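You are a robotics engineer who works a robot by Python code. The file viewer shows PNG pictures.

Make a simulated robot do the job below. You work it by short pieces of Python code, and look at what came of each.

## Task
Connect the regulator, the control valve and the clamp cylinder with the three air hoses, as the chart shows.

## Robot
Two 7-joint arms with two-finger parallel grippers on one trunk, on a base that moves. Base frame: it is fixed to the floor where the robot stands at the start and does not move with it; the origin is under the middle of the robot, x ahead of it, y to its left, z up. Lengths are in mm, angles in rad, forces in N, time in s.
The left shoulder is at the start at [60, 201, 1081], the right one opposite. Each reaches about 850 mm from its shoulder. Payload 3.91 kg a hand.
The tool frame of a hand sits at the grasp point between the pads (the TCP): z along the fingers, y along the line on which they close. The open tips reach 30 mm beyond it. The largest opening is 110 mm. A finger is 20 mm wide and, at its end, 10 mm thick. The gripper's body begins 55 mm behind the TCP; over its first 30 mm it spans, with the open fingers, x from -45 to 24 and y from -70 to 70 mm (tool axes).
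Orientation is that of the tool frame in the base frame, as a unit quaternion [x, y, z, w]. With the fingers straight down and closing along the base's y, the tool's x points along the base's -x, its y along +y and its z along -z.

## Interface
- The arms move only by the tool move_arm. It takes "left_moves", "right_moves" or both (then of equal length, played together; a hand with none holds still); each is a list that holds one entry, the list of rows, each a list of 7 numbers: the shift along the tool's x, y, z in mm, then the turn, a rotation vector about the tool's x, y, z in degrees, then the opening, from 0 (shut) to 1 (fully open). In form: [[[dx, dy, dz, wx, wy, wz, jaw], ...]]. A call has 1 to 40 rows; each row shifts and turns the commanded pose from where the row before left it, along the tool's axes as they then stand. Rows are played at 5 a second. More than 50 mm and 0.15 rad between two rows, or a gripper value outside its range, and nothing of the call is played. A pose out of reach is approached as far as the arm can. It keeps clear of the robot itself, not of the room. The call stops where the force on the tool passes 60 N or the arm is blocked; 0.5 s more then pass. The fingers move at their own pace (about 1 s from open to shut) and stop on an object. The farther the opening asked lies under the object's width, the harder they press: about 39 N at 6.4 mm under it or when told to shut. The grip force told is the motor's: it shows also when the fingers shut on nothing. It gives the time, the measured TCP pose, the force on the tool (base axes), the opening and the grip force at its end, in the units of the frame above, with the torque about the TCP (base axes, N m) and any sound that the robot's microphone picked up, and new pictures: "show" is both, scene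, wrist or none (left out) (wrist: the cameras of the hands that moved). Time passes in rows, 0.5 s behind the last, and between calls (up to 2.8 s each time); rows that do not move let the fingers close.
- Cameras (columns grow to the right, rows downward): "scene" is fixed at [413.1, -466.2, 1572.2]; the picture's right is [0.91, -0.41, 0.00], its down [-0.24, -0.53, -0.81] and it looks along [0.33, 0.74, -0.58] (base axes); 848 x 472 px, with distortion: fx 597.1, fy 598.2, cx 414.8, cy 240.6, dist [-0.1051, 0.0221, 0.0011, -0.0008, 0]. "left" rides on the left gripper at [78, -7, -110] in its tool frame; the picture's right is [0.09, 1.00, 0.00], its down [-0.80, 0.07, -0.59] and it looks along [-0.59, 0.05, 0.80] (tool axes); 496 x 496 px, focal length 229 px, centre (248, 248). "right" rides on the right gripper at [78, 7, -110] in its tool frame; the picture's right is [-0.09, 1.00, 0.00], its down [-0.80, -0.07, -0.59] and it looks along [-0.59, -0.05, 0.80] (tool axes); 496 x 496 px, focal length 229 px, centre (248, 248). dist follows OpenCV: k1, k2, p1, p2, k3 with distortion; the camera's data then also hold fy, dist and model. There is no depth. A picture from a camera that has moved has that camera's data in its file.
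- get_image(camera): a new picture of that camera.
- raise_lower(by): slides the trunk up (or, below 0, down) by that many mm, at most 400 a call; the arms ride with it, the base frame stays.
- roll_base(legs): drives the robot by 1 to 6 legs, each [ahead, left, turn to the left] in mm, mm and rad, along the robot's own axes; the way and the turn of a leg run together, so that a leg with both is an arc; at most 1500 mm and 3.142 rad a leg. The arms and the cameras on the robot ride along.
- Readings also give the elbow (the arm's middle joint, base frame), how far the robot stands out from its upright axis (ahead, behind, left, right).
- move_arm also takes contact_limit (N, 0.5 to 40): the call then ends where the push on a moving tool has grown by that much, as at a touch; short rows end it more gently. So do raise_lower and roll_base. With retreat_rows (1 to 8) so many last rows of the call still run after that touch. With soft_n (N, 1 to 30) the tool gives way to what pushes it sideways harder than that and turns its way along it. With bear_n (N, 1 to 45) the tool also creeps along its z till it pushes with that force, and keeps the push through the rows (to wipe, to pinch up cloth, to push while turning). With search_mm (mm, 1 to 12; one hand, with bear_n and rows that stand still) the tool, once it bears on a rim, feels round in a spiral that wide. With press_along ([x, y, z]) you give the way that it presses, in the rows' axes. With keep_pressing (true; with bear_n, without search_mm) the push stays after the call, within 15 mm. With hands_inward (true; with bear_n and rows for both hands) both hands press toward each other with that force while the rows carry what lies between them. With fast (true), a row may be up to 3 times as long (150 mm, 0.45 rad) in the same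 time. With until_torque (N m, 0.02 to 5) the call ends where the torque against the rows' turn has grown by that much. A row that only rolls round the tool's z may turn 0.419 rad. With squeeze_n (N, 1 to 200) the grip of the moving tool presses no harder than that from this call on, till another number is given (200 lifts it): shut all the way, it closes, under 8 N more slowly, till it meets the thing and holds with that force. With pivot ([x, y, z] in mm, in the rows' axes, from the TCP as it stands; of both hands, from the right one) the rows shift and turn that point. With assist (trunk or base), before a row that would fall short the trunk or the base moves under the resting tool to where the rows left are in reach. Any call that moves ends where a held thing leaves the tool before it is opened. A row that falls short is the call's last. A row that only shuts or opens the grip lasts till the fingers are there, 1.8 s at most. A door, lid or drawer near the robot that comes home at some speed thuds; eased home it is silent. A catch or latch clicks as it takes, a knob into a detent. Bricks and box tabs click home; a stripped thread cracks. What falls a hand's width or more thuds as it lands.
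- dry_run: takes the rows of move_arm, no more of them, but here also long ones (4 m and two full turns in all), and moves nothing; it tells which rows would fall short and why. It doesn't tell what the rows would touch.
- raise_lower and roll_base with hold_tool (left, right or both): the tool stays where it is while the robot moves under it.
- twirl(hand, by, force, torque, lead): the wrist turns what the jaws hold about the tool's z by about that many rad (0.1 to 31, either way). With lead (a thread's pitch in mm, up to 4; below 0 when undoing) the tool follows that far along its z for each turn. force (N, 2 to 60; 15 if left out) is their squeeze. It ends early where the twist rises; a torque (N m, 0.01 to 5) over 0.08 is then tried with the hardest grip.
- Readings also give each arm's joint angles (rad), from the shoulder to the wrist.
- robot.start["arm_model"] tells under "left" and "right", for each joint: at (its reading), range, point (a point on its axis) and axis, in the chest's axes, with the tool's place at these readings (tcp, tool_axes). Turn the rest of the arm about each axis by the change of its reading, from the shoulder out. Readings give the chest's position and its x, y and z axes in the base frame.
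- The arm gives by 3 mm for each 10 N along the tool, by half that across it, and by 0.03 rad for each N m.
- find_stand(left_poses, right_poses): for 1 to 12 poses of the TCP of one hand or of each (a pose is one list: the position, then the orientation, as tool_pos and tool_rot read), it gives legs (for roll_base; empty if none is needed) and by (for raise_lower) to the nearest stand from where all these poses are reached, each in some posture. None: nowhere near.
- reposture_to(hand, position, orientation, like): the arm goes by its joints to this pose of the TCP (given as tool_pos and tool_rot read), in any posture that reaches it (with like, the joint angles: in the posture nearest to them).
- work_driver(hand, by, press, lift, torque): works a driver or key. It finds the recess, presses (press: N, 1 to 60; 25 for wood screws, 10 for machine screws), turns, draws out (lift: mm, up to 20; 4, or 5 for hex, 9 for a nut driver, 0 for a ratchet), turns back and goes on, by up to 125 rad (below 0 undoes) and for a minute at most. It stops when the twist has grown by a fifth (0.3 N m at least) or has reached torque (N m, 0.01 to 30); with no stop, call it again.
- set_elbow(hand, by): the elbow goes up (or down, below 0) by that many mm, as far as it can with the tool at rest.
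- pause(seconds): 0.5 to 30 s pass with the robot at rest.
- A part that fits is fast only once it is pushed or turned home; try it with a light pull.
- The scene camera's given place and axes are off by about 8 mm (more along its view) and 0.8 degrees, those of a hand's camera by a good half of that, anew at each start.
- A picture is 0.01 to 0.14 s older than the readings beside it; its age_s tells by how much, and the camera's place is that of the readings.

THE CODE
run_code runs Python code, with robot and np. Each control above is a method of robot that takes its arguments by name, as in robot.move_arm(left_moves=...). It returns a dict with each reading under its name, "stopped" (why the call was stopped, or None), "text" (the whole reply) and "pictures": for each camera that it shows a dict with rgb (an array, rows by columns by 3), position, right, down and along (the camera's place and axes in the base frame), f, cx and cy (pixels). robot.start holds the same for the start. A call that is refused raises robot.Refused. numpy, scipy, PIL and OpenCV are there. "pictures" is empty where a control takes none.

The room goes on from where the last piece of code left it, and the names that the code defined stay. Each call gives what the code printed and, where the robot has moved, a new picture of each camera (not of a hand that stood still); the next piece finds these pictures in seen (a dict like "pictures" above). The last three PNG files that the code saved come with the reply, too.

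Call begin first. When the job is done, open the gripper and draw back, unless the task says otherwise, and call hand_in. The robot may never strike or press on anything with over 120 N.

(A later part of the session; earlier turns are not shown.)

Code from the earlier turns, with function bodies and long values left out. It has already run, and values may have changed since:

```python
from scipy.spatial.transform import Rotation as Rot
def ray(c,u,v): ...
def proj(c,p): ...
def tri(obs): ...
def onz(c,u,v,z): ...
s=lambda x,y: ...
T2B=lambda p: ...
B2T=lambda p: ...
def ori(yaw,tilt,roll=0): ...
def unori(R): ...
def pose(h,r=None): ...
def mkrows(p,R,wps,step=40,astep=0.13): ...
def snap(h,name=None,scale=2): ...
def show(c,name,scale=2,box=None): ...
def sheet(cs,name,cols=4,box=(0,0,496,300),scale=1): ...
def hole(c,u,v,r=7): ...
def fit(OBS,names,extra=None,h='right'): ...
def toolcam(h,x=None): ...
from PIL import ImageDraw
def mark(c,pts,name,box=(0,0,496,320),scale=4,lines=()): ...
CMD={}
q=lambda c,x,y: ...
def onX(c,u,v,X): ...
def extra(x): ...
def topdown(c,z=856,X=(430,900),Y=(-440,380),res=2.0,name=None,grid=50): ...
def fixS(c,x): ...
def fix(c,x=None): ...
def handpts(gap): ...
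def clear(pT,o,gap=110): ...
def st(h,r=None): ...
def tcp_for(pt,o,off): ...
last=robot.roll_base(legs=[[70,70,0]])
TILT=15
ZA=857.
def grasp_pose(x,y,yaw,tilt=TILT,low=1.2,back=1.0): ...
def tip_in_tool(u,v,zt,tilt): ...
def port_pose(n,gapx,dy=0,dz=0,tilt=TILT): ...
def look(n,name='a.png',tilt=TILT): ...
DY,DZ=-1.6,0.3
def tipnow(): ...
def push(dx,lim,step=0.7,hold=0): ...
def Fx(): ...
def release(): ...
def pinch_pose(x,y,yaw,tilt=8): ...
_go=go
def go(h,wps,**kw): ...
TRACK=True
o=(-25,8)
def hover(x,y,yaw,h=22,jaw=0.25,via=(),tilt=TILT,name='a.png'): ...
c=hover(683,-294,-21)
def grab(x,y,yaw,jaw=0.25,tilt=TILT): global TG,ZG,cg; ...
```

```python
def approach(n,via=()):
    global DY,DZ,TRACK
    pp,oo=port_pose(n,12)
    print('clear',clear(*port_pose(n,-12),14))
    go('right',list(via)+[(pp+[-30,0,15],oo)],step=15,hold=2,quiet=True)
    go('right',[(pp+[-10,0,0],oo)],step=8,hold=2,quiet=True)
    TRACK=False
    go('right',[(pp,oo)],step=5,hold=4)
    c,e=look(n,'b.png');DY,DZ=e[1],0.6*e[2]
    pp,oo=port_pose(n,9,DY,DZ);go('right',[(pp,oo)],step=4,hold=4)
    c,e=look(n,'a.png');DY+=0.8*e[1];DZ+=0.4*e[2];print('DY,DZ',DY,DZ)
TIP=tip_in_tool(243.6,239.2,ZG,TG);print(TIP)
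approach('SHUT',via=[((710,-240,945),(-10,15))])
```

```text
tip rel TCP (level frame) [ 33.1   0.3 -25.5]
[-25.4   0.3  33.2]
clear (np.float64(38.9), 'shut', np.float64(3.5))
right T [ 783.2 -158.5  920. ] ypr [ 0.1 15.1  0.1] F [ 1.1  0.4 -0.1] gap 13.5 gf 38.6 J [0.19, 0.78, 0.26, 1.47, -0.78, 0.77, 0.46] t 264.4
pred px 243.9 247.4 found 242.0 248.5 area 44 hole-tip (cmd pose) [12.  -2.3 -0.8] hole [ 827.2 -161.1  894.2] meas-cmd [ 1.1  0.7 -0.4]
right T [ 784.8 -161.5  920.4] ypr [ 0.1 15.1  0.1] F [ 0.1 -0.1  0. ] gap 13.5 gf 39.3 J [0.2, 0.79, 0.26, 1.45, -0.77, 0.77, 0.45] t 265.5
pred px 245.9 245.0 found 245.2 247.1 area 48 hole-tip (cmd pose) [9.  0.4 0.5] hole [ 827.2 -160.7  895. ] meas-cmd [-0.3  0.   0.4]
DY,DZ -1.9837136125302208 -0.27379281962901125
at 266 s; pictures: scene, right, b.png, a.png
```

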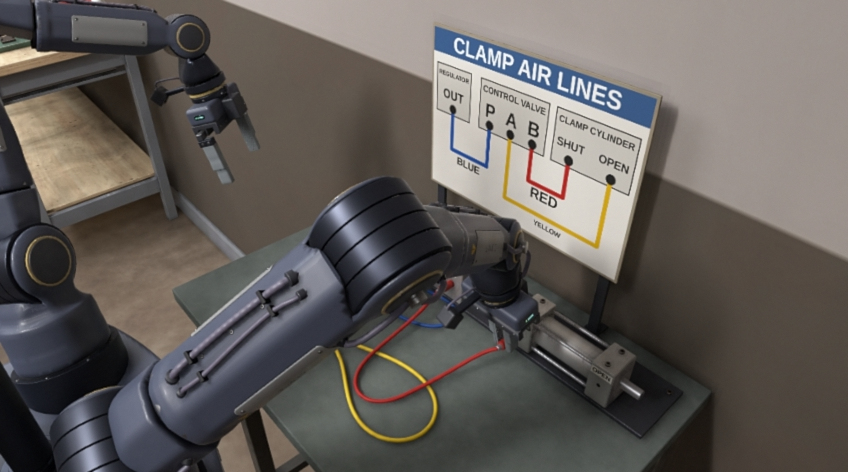

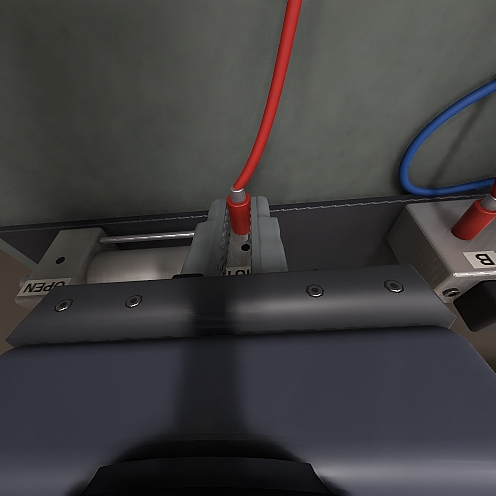

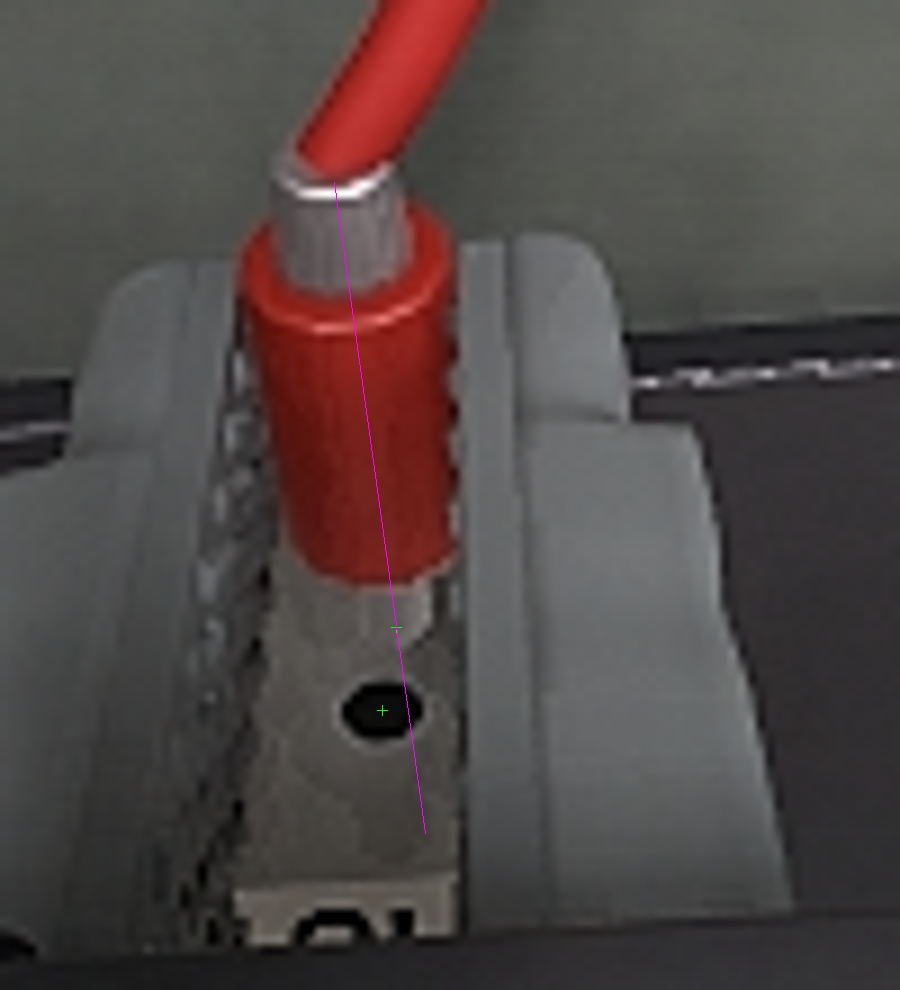

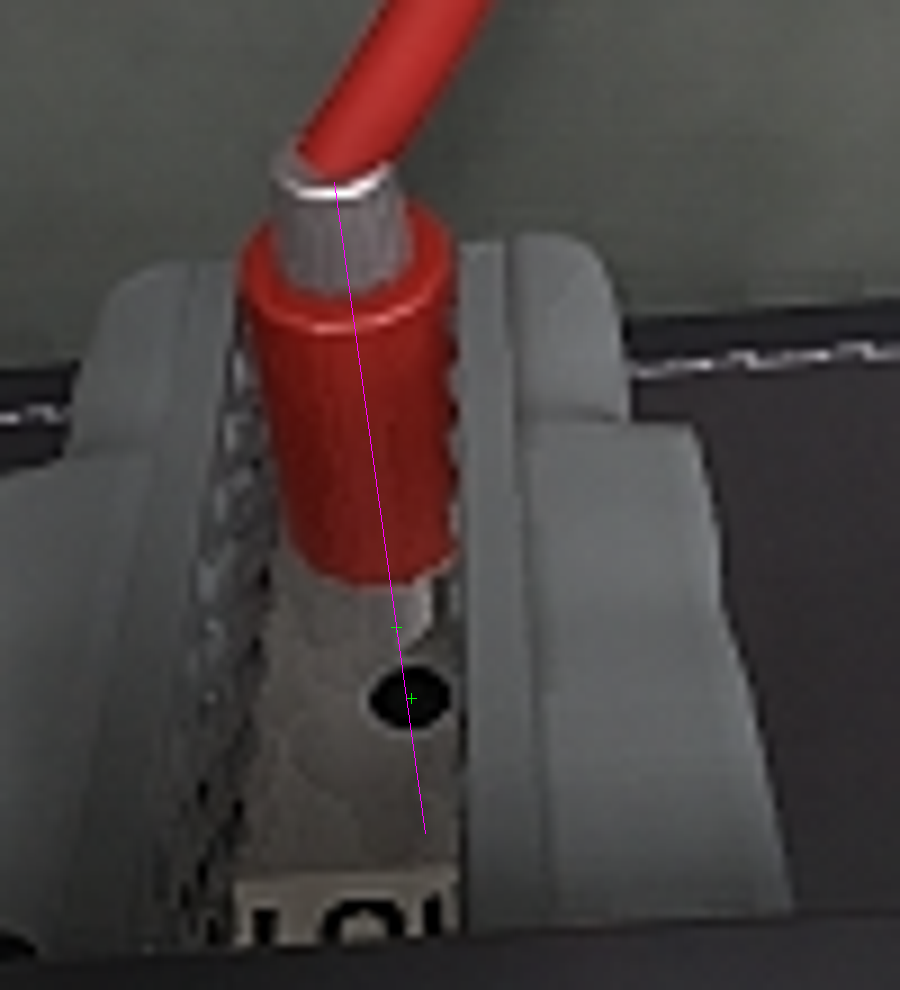

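```python
def insert(n):
    pp,oo=port_pose(n,3,DY,DZ);go('right',[(pp,oo)],step=3,hold=1,quiet=True)
    pp,oo=port_pose(n,-14,DY,DZ)
    go('right',[(pp,oo)],step=1.0,contact_limit=9);print('   tip',tipnow())
    snapped='snap' in last['text']
    if tipnow()[0]<832.5:
        print('NOT IN');return False
    extra_=0
    for i in range(7):
        push(2.5,30,hold=2);snapped|='snap' in last['text']
        if snapped:extra_+=1
        if last['stopped'] or Fx()<-25 or extra_>=2:break
    print('snapped',snapped)
    if not snapped:return False
    x0=tipnow()[0]
    for i in range(8):
        push(-2.0,30,hold=3)
        if Fx()>3.5:break
    ok=Fx()>3.5 and abs(tipnow()[0]-x0)<2.0
    print('holds',ok);return ok
ok=insert('SHUT')
if ok:
    release();TRACK=True
c=snap('right');show(c,'a.png',5,(170,130,370,280))
```

```text
right T [ 802.1 -160.7  919.4] ypr [ 0.1 15.1  0.1] F [-1.3  2.   0.8] gap 13.5 gf 39.3 J [0.19, 0.83, 0.26, 1.37, -0.76, 0.8, 0.41] t 269.8
   >> stopped in row 14 (right hand): the force on the tool changed by as much as was asked; the commanded pose now lies on the row's line, as far along as the tool got
   tip [ 835.3 -160.3  893.9]
right T [ 802.3 -160.7  919.5] ypr [ 0.2 14.8  0. ] F [-8.4  2.4  2.7] gap 13.5 gf 38.9 J [0.19, 0.83, 0.26, 1.36, -0.75, 0.81, 0.4] t 271.2
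   tip [ 835.4 -160.3  893.8] [0.03, 0.11, 0.05]
right T [ 802.6 -160.2  920.5] ypr [ 0.1 14.5 -0. ] F [-12.8   1.3   4.5] gap 13.5 gf 39.7 J [0.19, 0.84, 0.26, 1.35, -0.75, 0.82, 0.4] t 272.6
   tip [ 835.5 -159.9  894.7] [-0.04, 0.18, 0.02]
right T [ 807.7 -161.   920.7] ypr [ 0.2 14.5  0.1] F [-9.3  0.7  4.5] gap 13.5 gf 39.4 J [0.19, 0.85, 0.26, 1.34, -0.75, 0.83, 0.4] t 274.0
   >> heard: snap
   tip [ 840.6 -160.5  894.9] [-0.03, 0.14, 0.06]
right T [ 807.1 -160.4  920.5] ypr [ 0.2 14.4 -0. ] F [-11.7   1.    4.4] gap 13.5 gf 39.1 J [0.19, 0.85, 0.26, 1.33, -0.74, 0.83, 0.39] t 275.4
   tip [ 840.  -160.   894.6] [-0.03, 0.19, 0.05]
snapped True
right T [ 807.  -160.5  920.5] ypr [ 0.1 14.6 -0.1] F [-9.   1.7  3.7] gap 13.5 gf 39.2 J [0.19, 0.85, 0.26, 1.34, -0.75, 0.83, 0.4] t 276.8
   tip [ 840.  -160.1  894.8] [0.01, 0.13, 0.02]
right T [ 806.9 -160.4  920.3] ypr [ 0.1 14.9  0. ] F [-1.1  1.5 -1.2] gap 13.5 gf 39.0 J [0.19, 0.84, 0.26, 1.35, -0.75, 0.82, 0.4] t 278.2
   tip [ 840.  -160.1  894.7] [-0.01, 0.09, 0.05]
right T [ 806.7 -160.5  920.2] ypr [ 0.2 15.2  0.1] F [1.2 1.9 0. ] gap 13.5 gf 39.0 J [0.19, 0.84, 0.26, 1.35, -0.75, 0.81, 0.4] t 279.6
   tip [ 839.9 -160.   894.8] [0.02, -0.03, 0.05]
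right T [ 806.6 -160.5  920.1] ypr [ 0.1 15.5  0.1] F [ 6.4  1.9 -0.2] gap 13.5 gf 39.1 J [0.19, 0.84, 0.26, 1.36, -0.76, 0.8, 0.41] t 281.0
   tip [ 839.9 -160.2  894.9] [0.07, -0.1, 0.06]
holds True
right T [ 806.1 -162.7  918.8] ypr [-0.2 15.1 -0.1] F [-0.1  0.2 -0.2] gap 27.6 gf 0.1 J [0.19, 0.84, 0.26, 1.35, -0.75, 0.81, 0.41] t 283.1
right T [ 779.5 -162.   979.6] ypr [-0.2 15.1 -0.1] F [-0.2 -0.   0. ] gap 27.6 gf 0.1 J [0.17, 0.68, 0.28, 1.44, -0.7, 0.89, 0.4] t 286.4
at 286 s; pictures: scene, right, a.png
```

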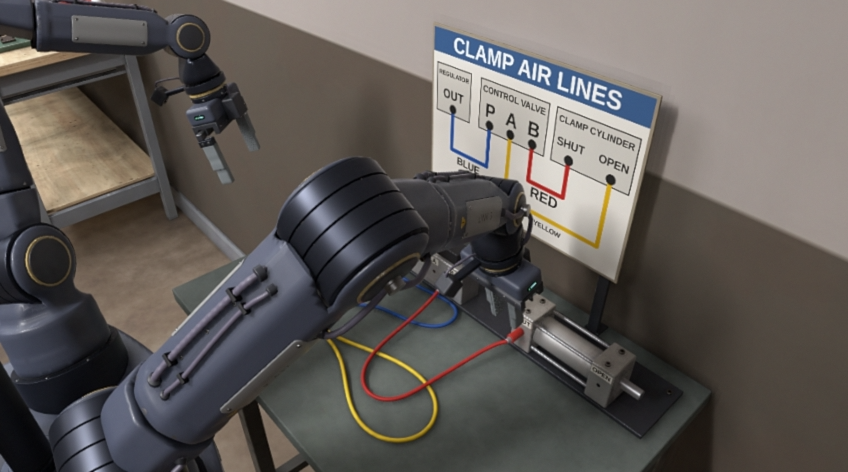

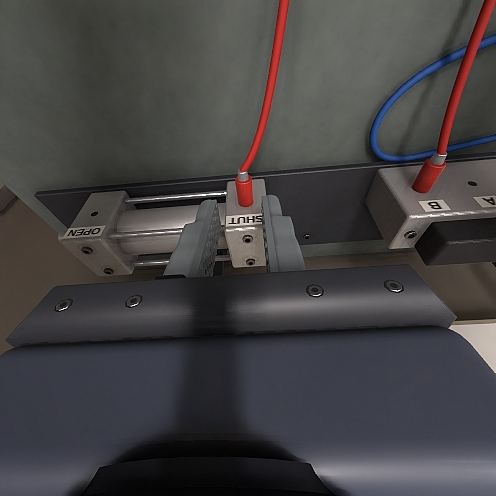

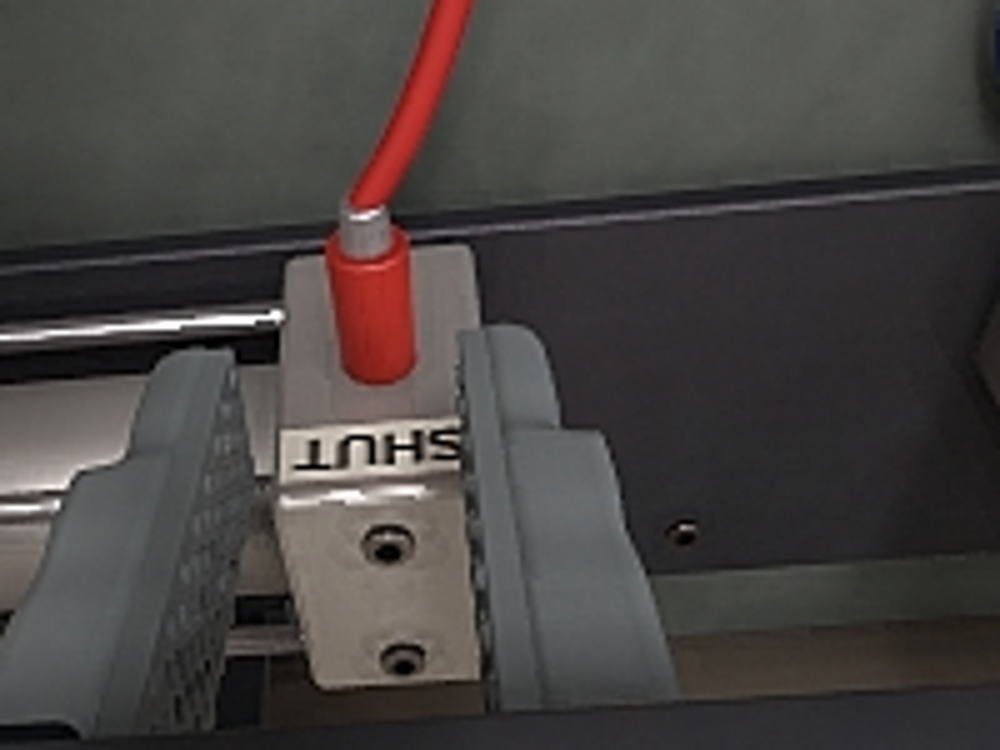

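```python
go('right',[((740,-100,1040),(0,5),1.0),((670,60,1070),(0,-8),1.0)],hold=3)
c=snap('right');topdown(c,z=ZA,name='b.png')
go('right',[((615,150,960),(90,12),0.8)],hold=3)
c=snap('right');topdown(c,z=ZA,X=(560,700),Y=(80,250),res=7,name='a.png',grid=10)
```

```text
right T [ 672.6   61.2 1067.3] ypr [-0.4 -7.9 -0.3] F [ 0.3 -0.7  0.3] gap 110.0 gf 0.1 J [-0.28, 0.77, 0.39, 1.26, -0.48, 1.5, 0.76] t 289.3
right T [616.8 149.4 959.5] ypr [90.1 11.8 -0.1] F [ 0.1  0.2 -0.3] gap 87.9 gf 0.0 J [-0.13, 0.93, 0.7, 1.63, -0.83, 1.0, -0.38] t 292.6
at 293 s; pictures: scene, right, b.png, a.png
```

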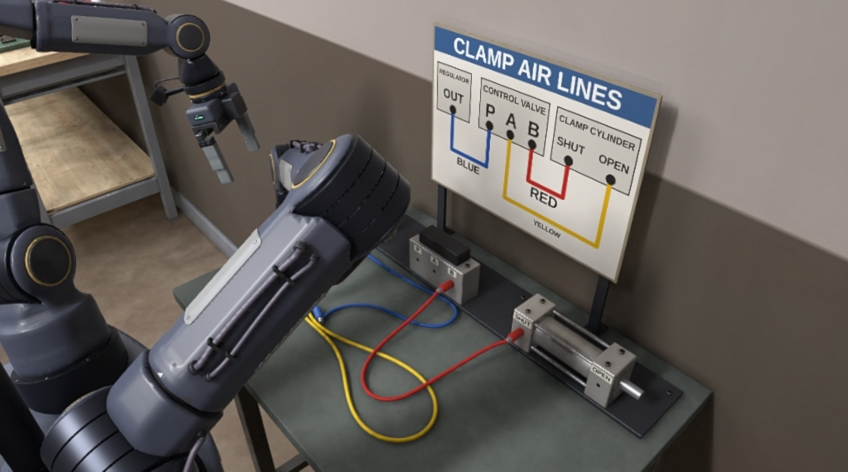

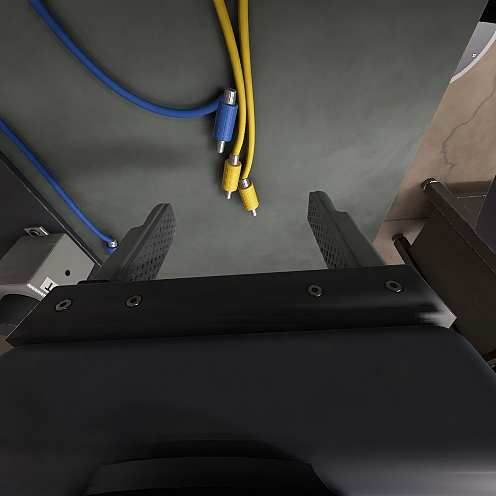

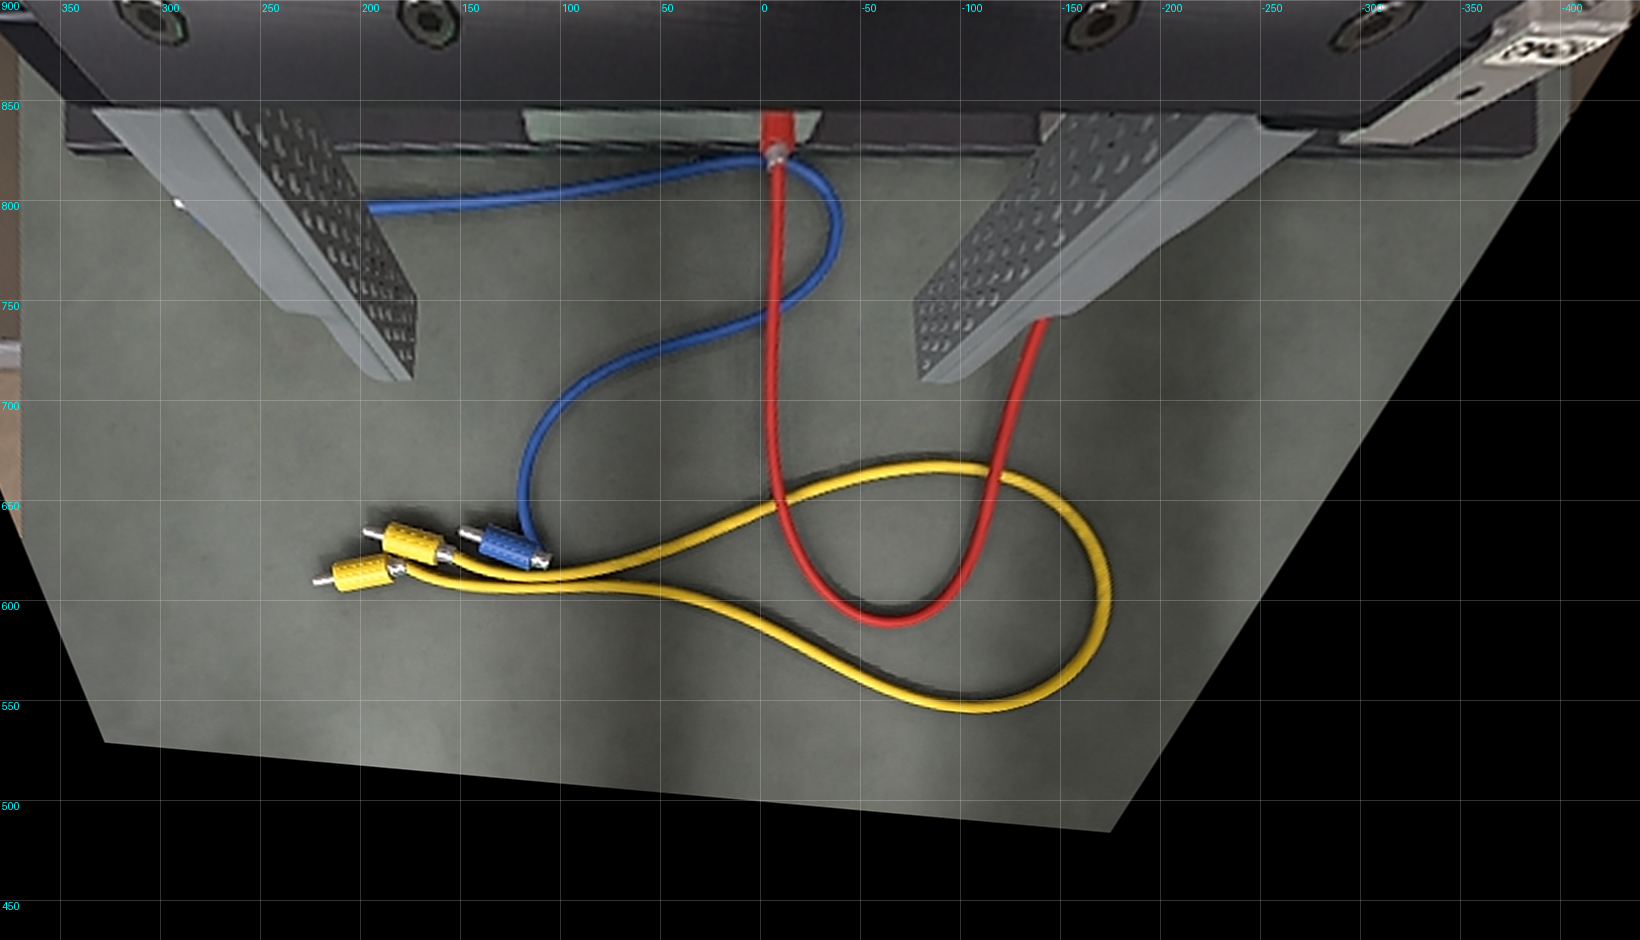

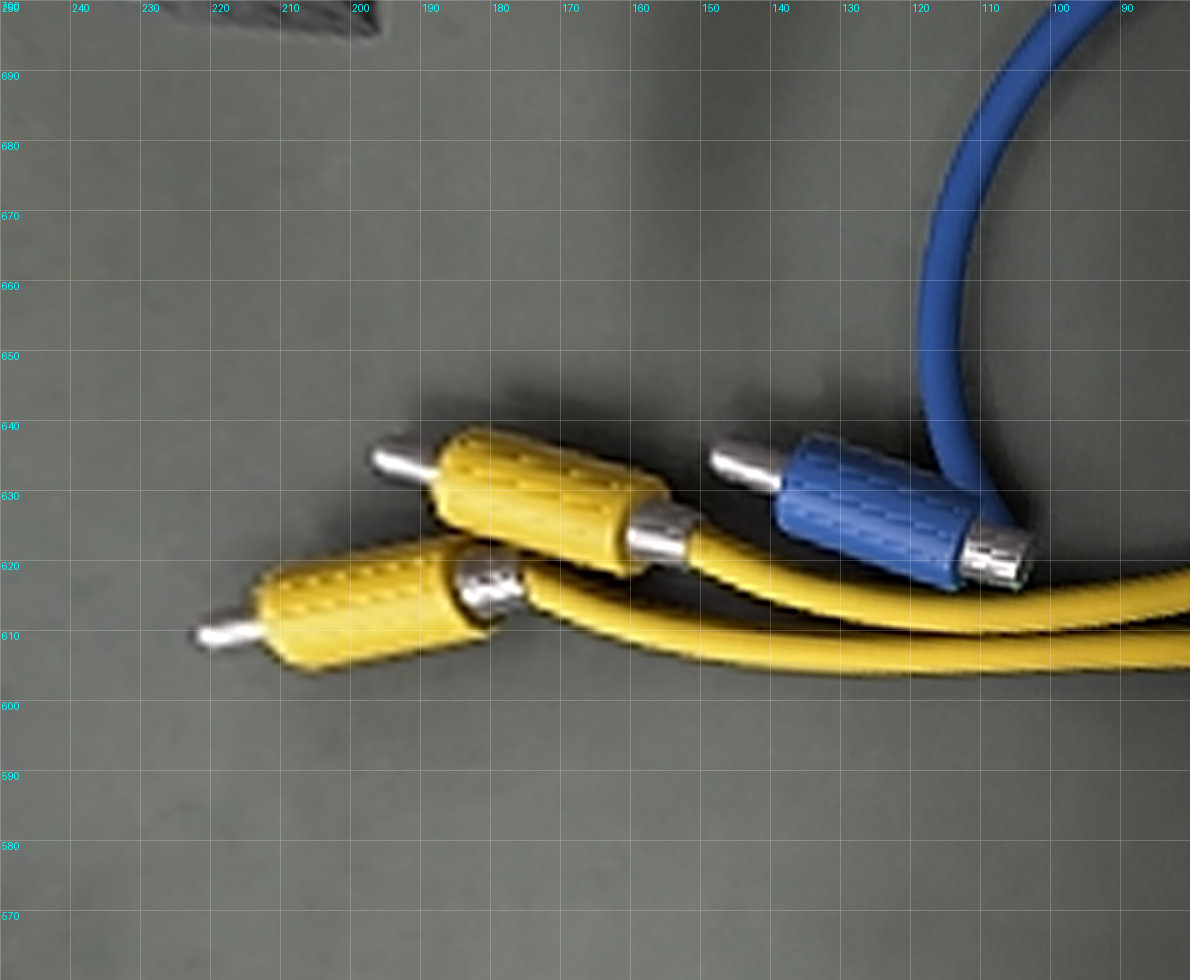

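```python
def pinch(x,y,yaw,tilt=8,jaw=0.2,h='right'):
    p,o=pinch_pose(x,y,yaw,tilt);p[2]+=0.7;print('clear',clear(p,o,jaw*110))
    go(h,[(p+[0,0,50],o,jaw),(p+[0,0,15],o,jaw)],hold=3,squeeze_n=200,quiet=True)
    c1=snap(h)
    go(h,[(p,o,jaw)],step=5,hold=1,contact_limit=5)
    go(h,[(p,o,0.0)],hold=6,squeeze_n=14)
    return p,o,c1
p,o,c1=pinch(592,12,63)
c2=snap('right')
go('right',[(p+[0,0,6],o),(p+[-35,-15,6],(85,8))],step=6,astep=0.05,hold=2)
c3=snap('right')
go('right',[(p+[-35,-15,2],(85,8),0.25)],hold=3,squeeze_n=200)
go('right',[(p+[-35,-15,50],(85,8)),((580,130,960),(90,12),0.8)],hold=3)
c=snap('right');topdown(c,z=ZA,X=(480,700),Y=(40,260),res=5,name='a.png',grid=10)
sheet([c1,c2,c3],'b.png',3,box=(100,100,400,300),scale=2)
```

```text
clear (np.float64(1.7), 'valve', np.float64(156.6))
right T [590.7   7.2 883.8] ypr [62.6  8.2 -0. ] F [ 0.2 -0.8 -0.3] gap 21.9 gf 0.0 J [0.04, 0.76, 0.45, 2.02, -0.97, 0.67, 0.04] t 295.5
right T [590.3   7.5 882.5] ypr [62.8  7.7  0.3] F [-0.3 -0.4 -0.4] gap 5.1 gf 16.5 J [0.04, 0.76, 0.45, 2.01, -0.96, 0.68, 0.04] t 298.3
right T [556.3  -7.  887. ] ypr [84.6  8.  -0.1] F [ 0.7 -0.4 -0.4] gap 5.1 gf 16.9 J [0.17, 0.72, 0.57, 2.12, -1.0, 0.7, -0.31] t 300.8
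right T [555.2  -6.4 884.7] ypr [85.2  7.8  0. ] F [-0.5  0.1  1.1] gap 28.1 gf 0.1 J [0.17, 0.73, 0.56, 2.12, -1.01, 0.7, -0.31] t 301.9
right T [580.2 129.2 962.2] ypr [90.  12.1 -0. ] F [0.3 0.  0.5] gap 87.9 gf 0.0 J [-0.09, 0.84, 0.72, 1.8, -0.82, 0.93, -0.32] t 303.8
at 304 s; pictures: scene, right, a.png, b.png
```

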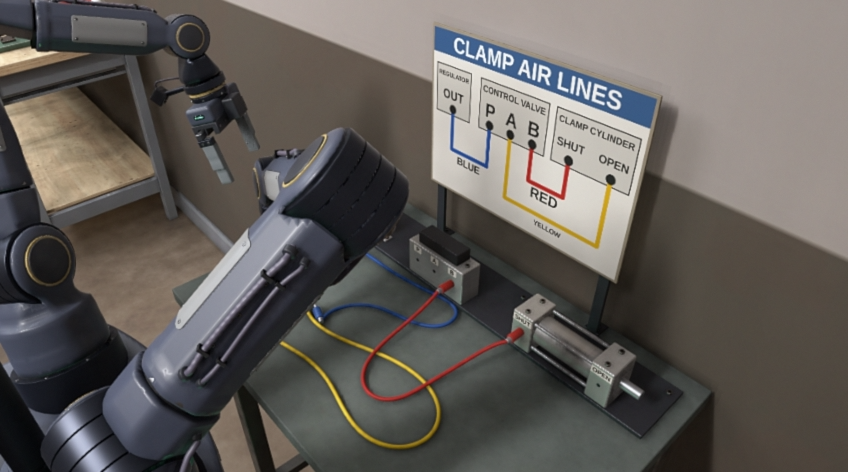

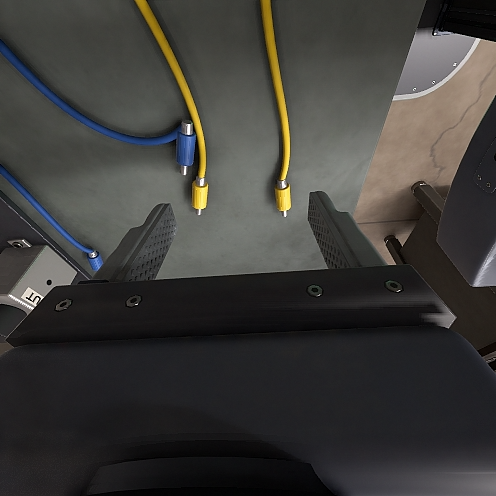

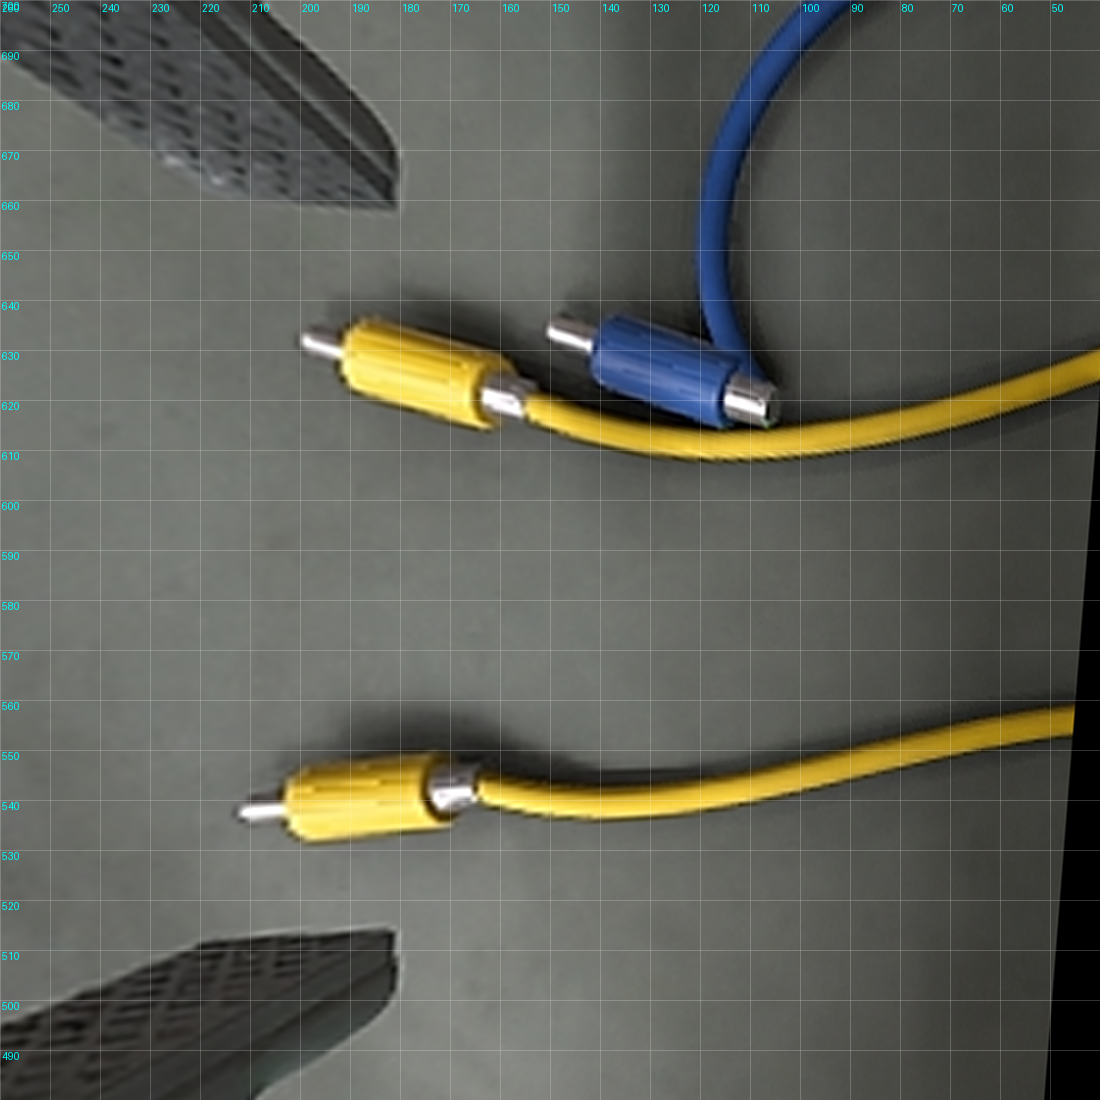

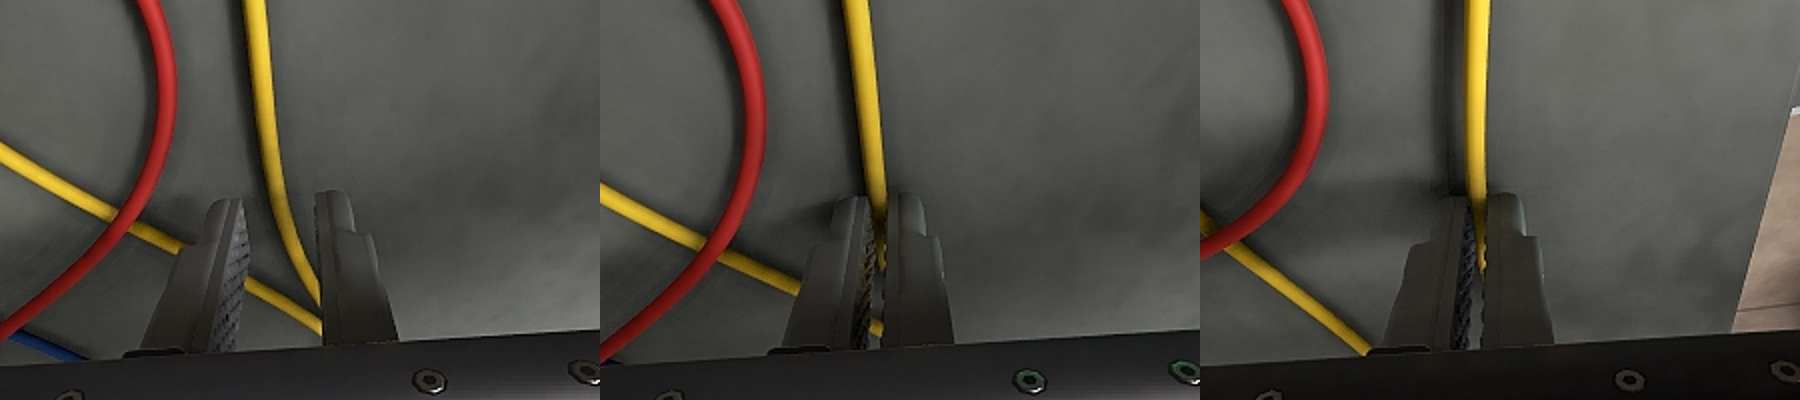

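```python
c=hover(541,185,97)
```

```text
clear (np.float64(1.2), 'valve', np.float64(211.2))
right T [542.3 177.4 905. ] ypr [96.8 14.9 -0. ] F [-0.5  0.  -0.4] gap 27.2 gf 0.2 J [-0.2, 0.99, 0.65, 1.84, -0.94, 0.75, -0.26] t 305.3
at 305 s; pictures: scene, right, a.png
```

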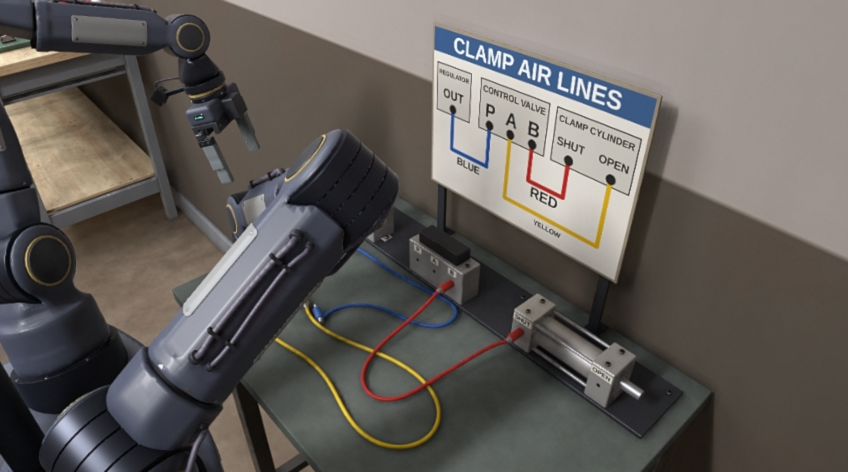

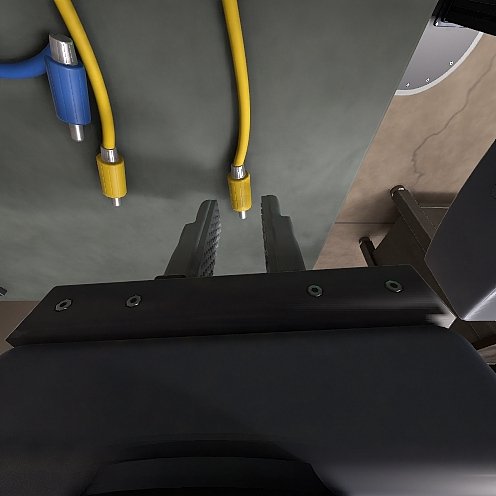

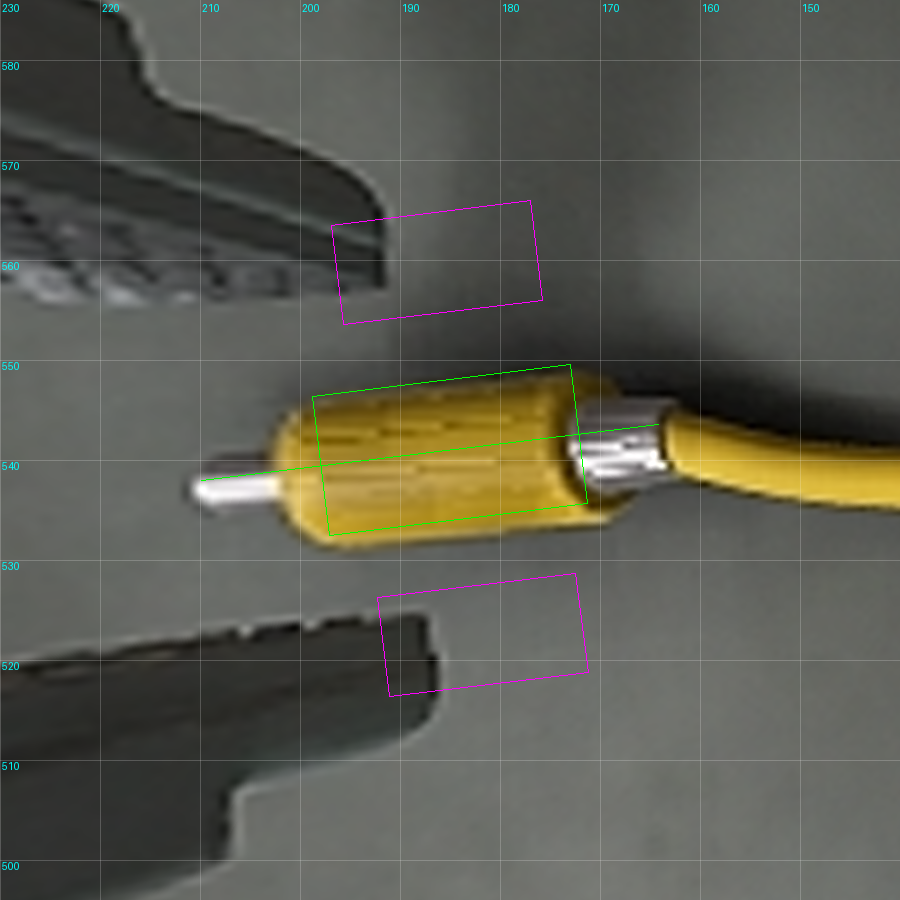

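```python
grab(540.2,183.5,95.5)
```

```text
right T [541.7 176.2 883.7] ypr [95.8 14.9  0.2] F [-0.6  0.2  0.3] gap 27.2 gf 0.0 J [-0.22, 1.02, 0.6, 1.86, -0.98, 0.69, -0.21] t 307.9
right T [540.2 174.6 883.1] ypr [95.8 14.9  0.2] F [-0.2 -0.1  1. ] gap 13.3 gf 39.0 J [-0.22, 1.02, 0.59, 1.85, -0.98, 0.69, -0.21] t 309.0
right T [539.3 175.2 920.8] ypr [95.2 15.3 -0. ] F [-0.8  0.  -0.6] gap 13.3 gf 38.7 J [-0.2, 0.95, 0.67, 1.85, -0.91, 0.77, -0.23] t 310.7
z at grasp [880.1 883.7 883.1 880.8] 881.9249999999998 tilt 14.943250032229235
at 311 s; pictures: scene, right, a.png
```

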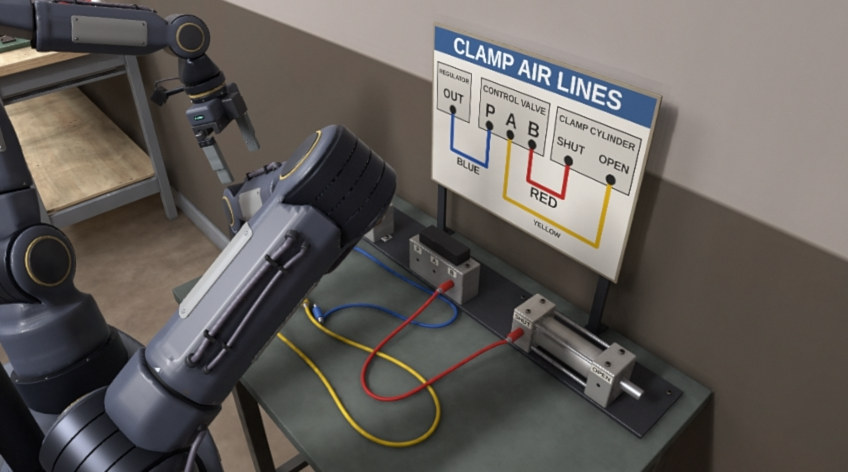

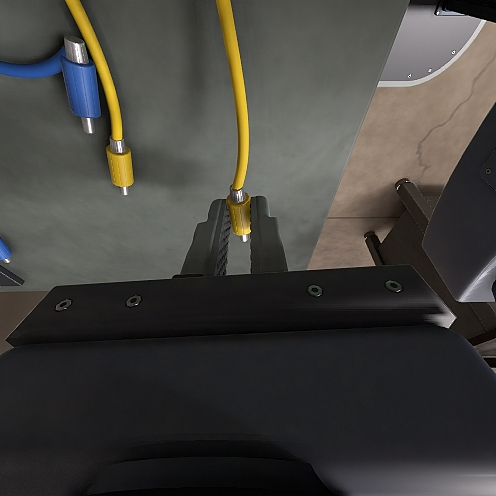

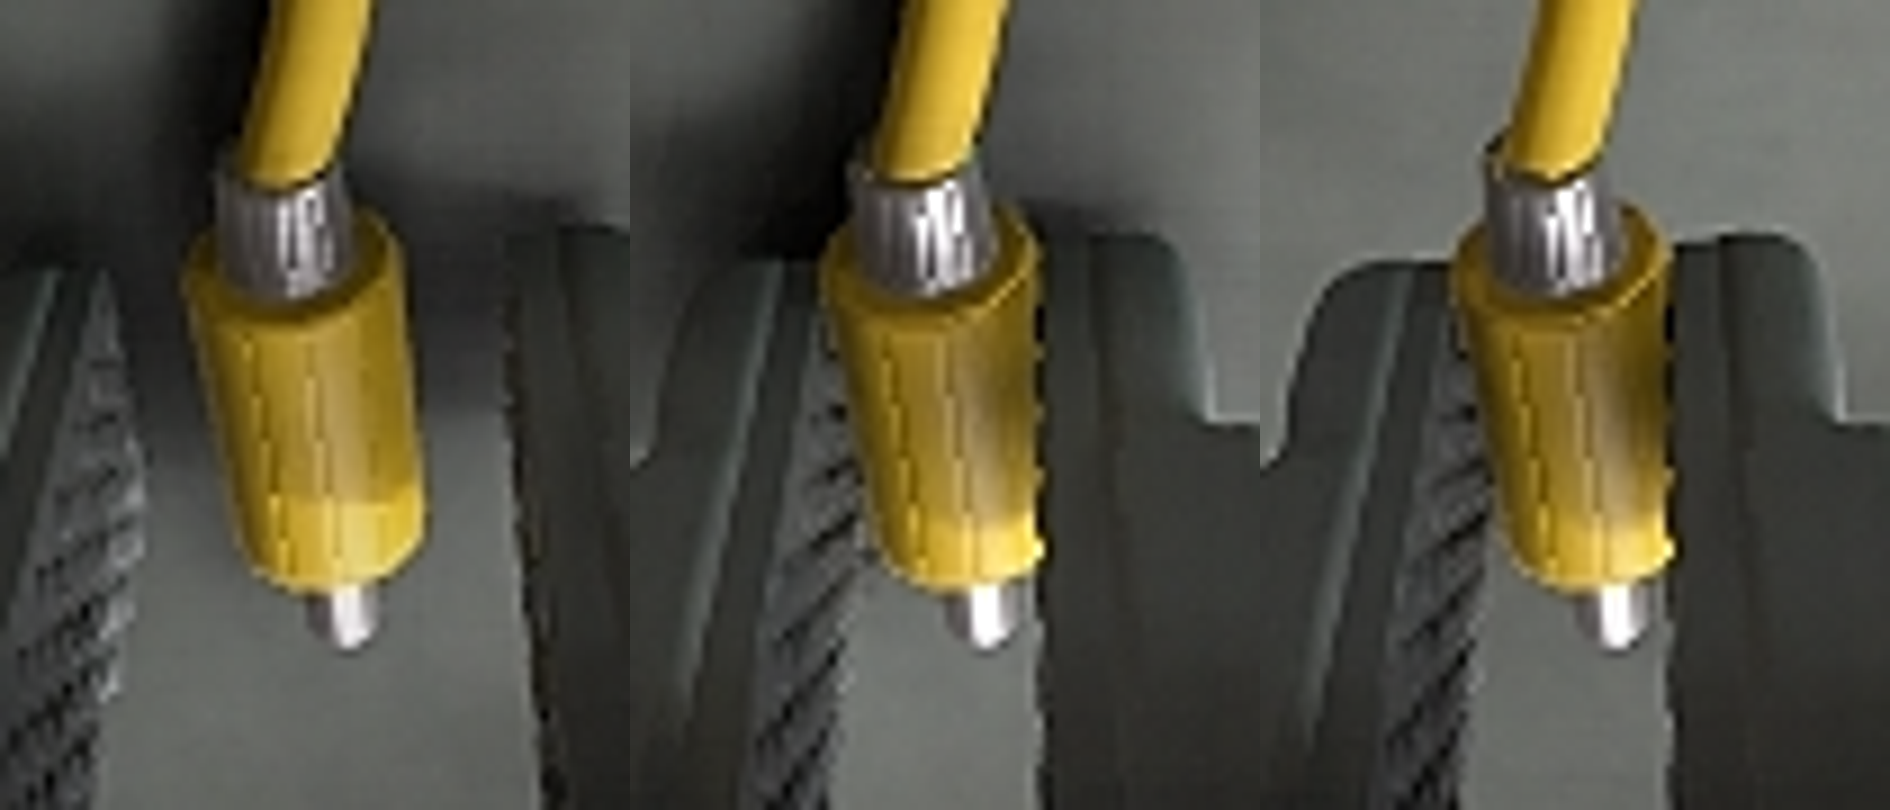

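```python
TIP=tip_in_tool(243.7,239.4,ZG,TG)
go('right',[((530,120,1020),(90,15)),((505,20,1120),(75,15)),((490,-120,1180),(50,15))],step=15,astep=0.08,hold=1)
go('left',[((640,130,1120),(-90,12))],hold=1)
ims=[snap('left'),snap('right')]
go('right',[((520,-260,1160),(25,15)),((600,-320,1100),(5,15))],step=15,astep=0.08,hold=2)
ims+=[snap('left'),snap('right')]
sheet(ims,'a.png',2,scale=2)
```

```text
tip rel TCP (level frame) [ 32.6   0.4 -24.9]
right T [ 487.4 -119.  1181.3] ypr [50.  15.  -0.1] F [-0.   0.3 -0.4] gap 13.3 gf 38.9 J [0.55, -0.37, 0.62, 1.94, 0.06, 1.34, -0.84] t 317.1
left T [ 637.6  131.  1118.4] ypr [-89.8  11.9  -0.2] F [0.6 0.9 0.1] gap 109.9 gf 0.0 J [0.09, 0.52, 0.75, 1.52, -0.47, 1.34, -0.83] t 318.8
right T [ 596.7 -320.8 1099.8] ypr [ 5.  15.4 -0.4] F [-0.7  0.2  0.3] gap 13.3 gf 39.5 J [0.79, 0.02, 0.45, 1.75, -0.26, 1.01, -0.38] t 323.8
at 324 s; pictures: scene, right, left, a.png
```

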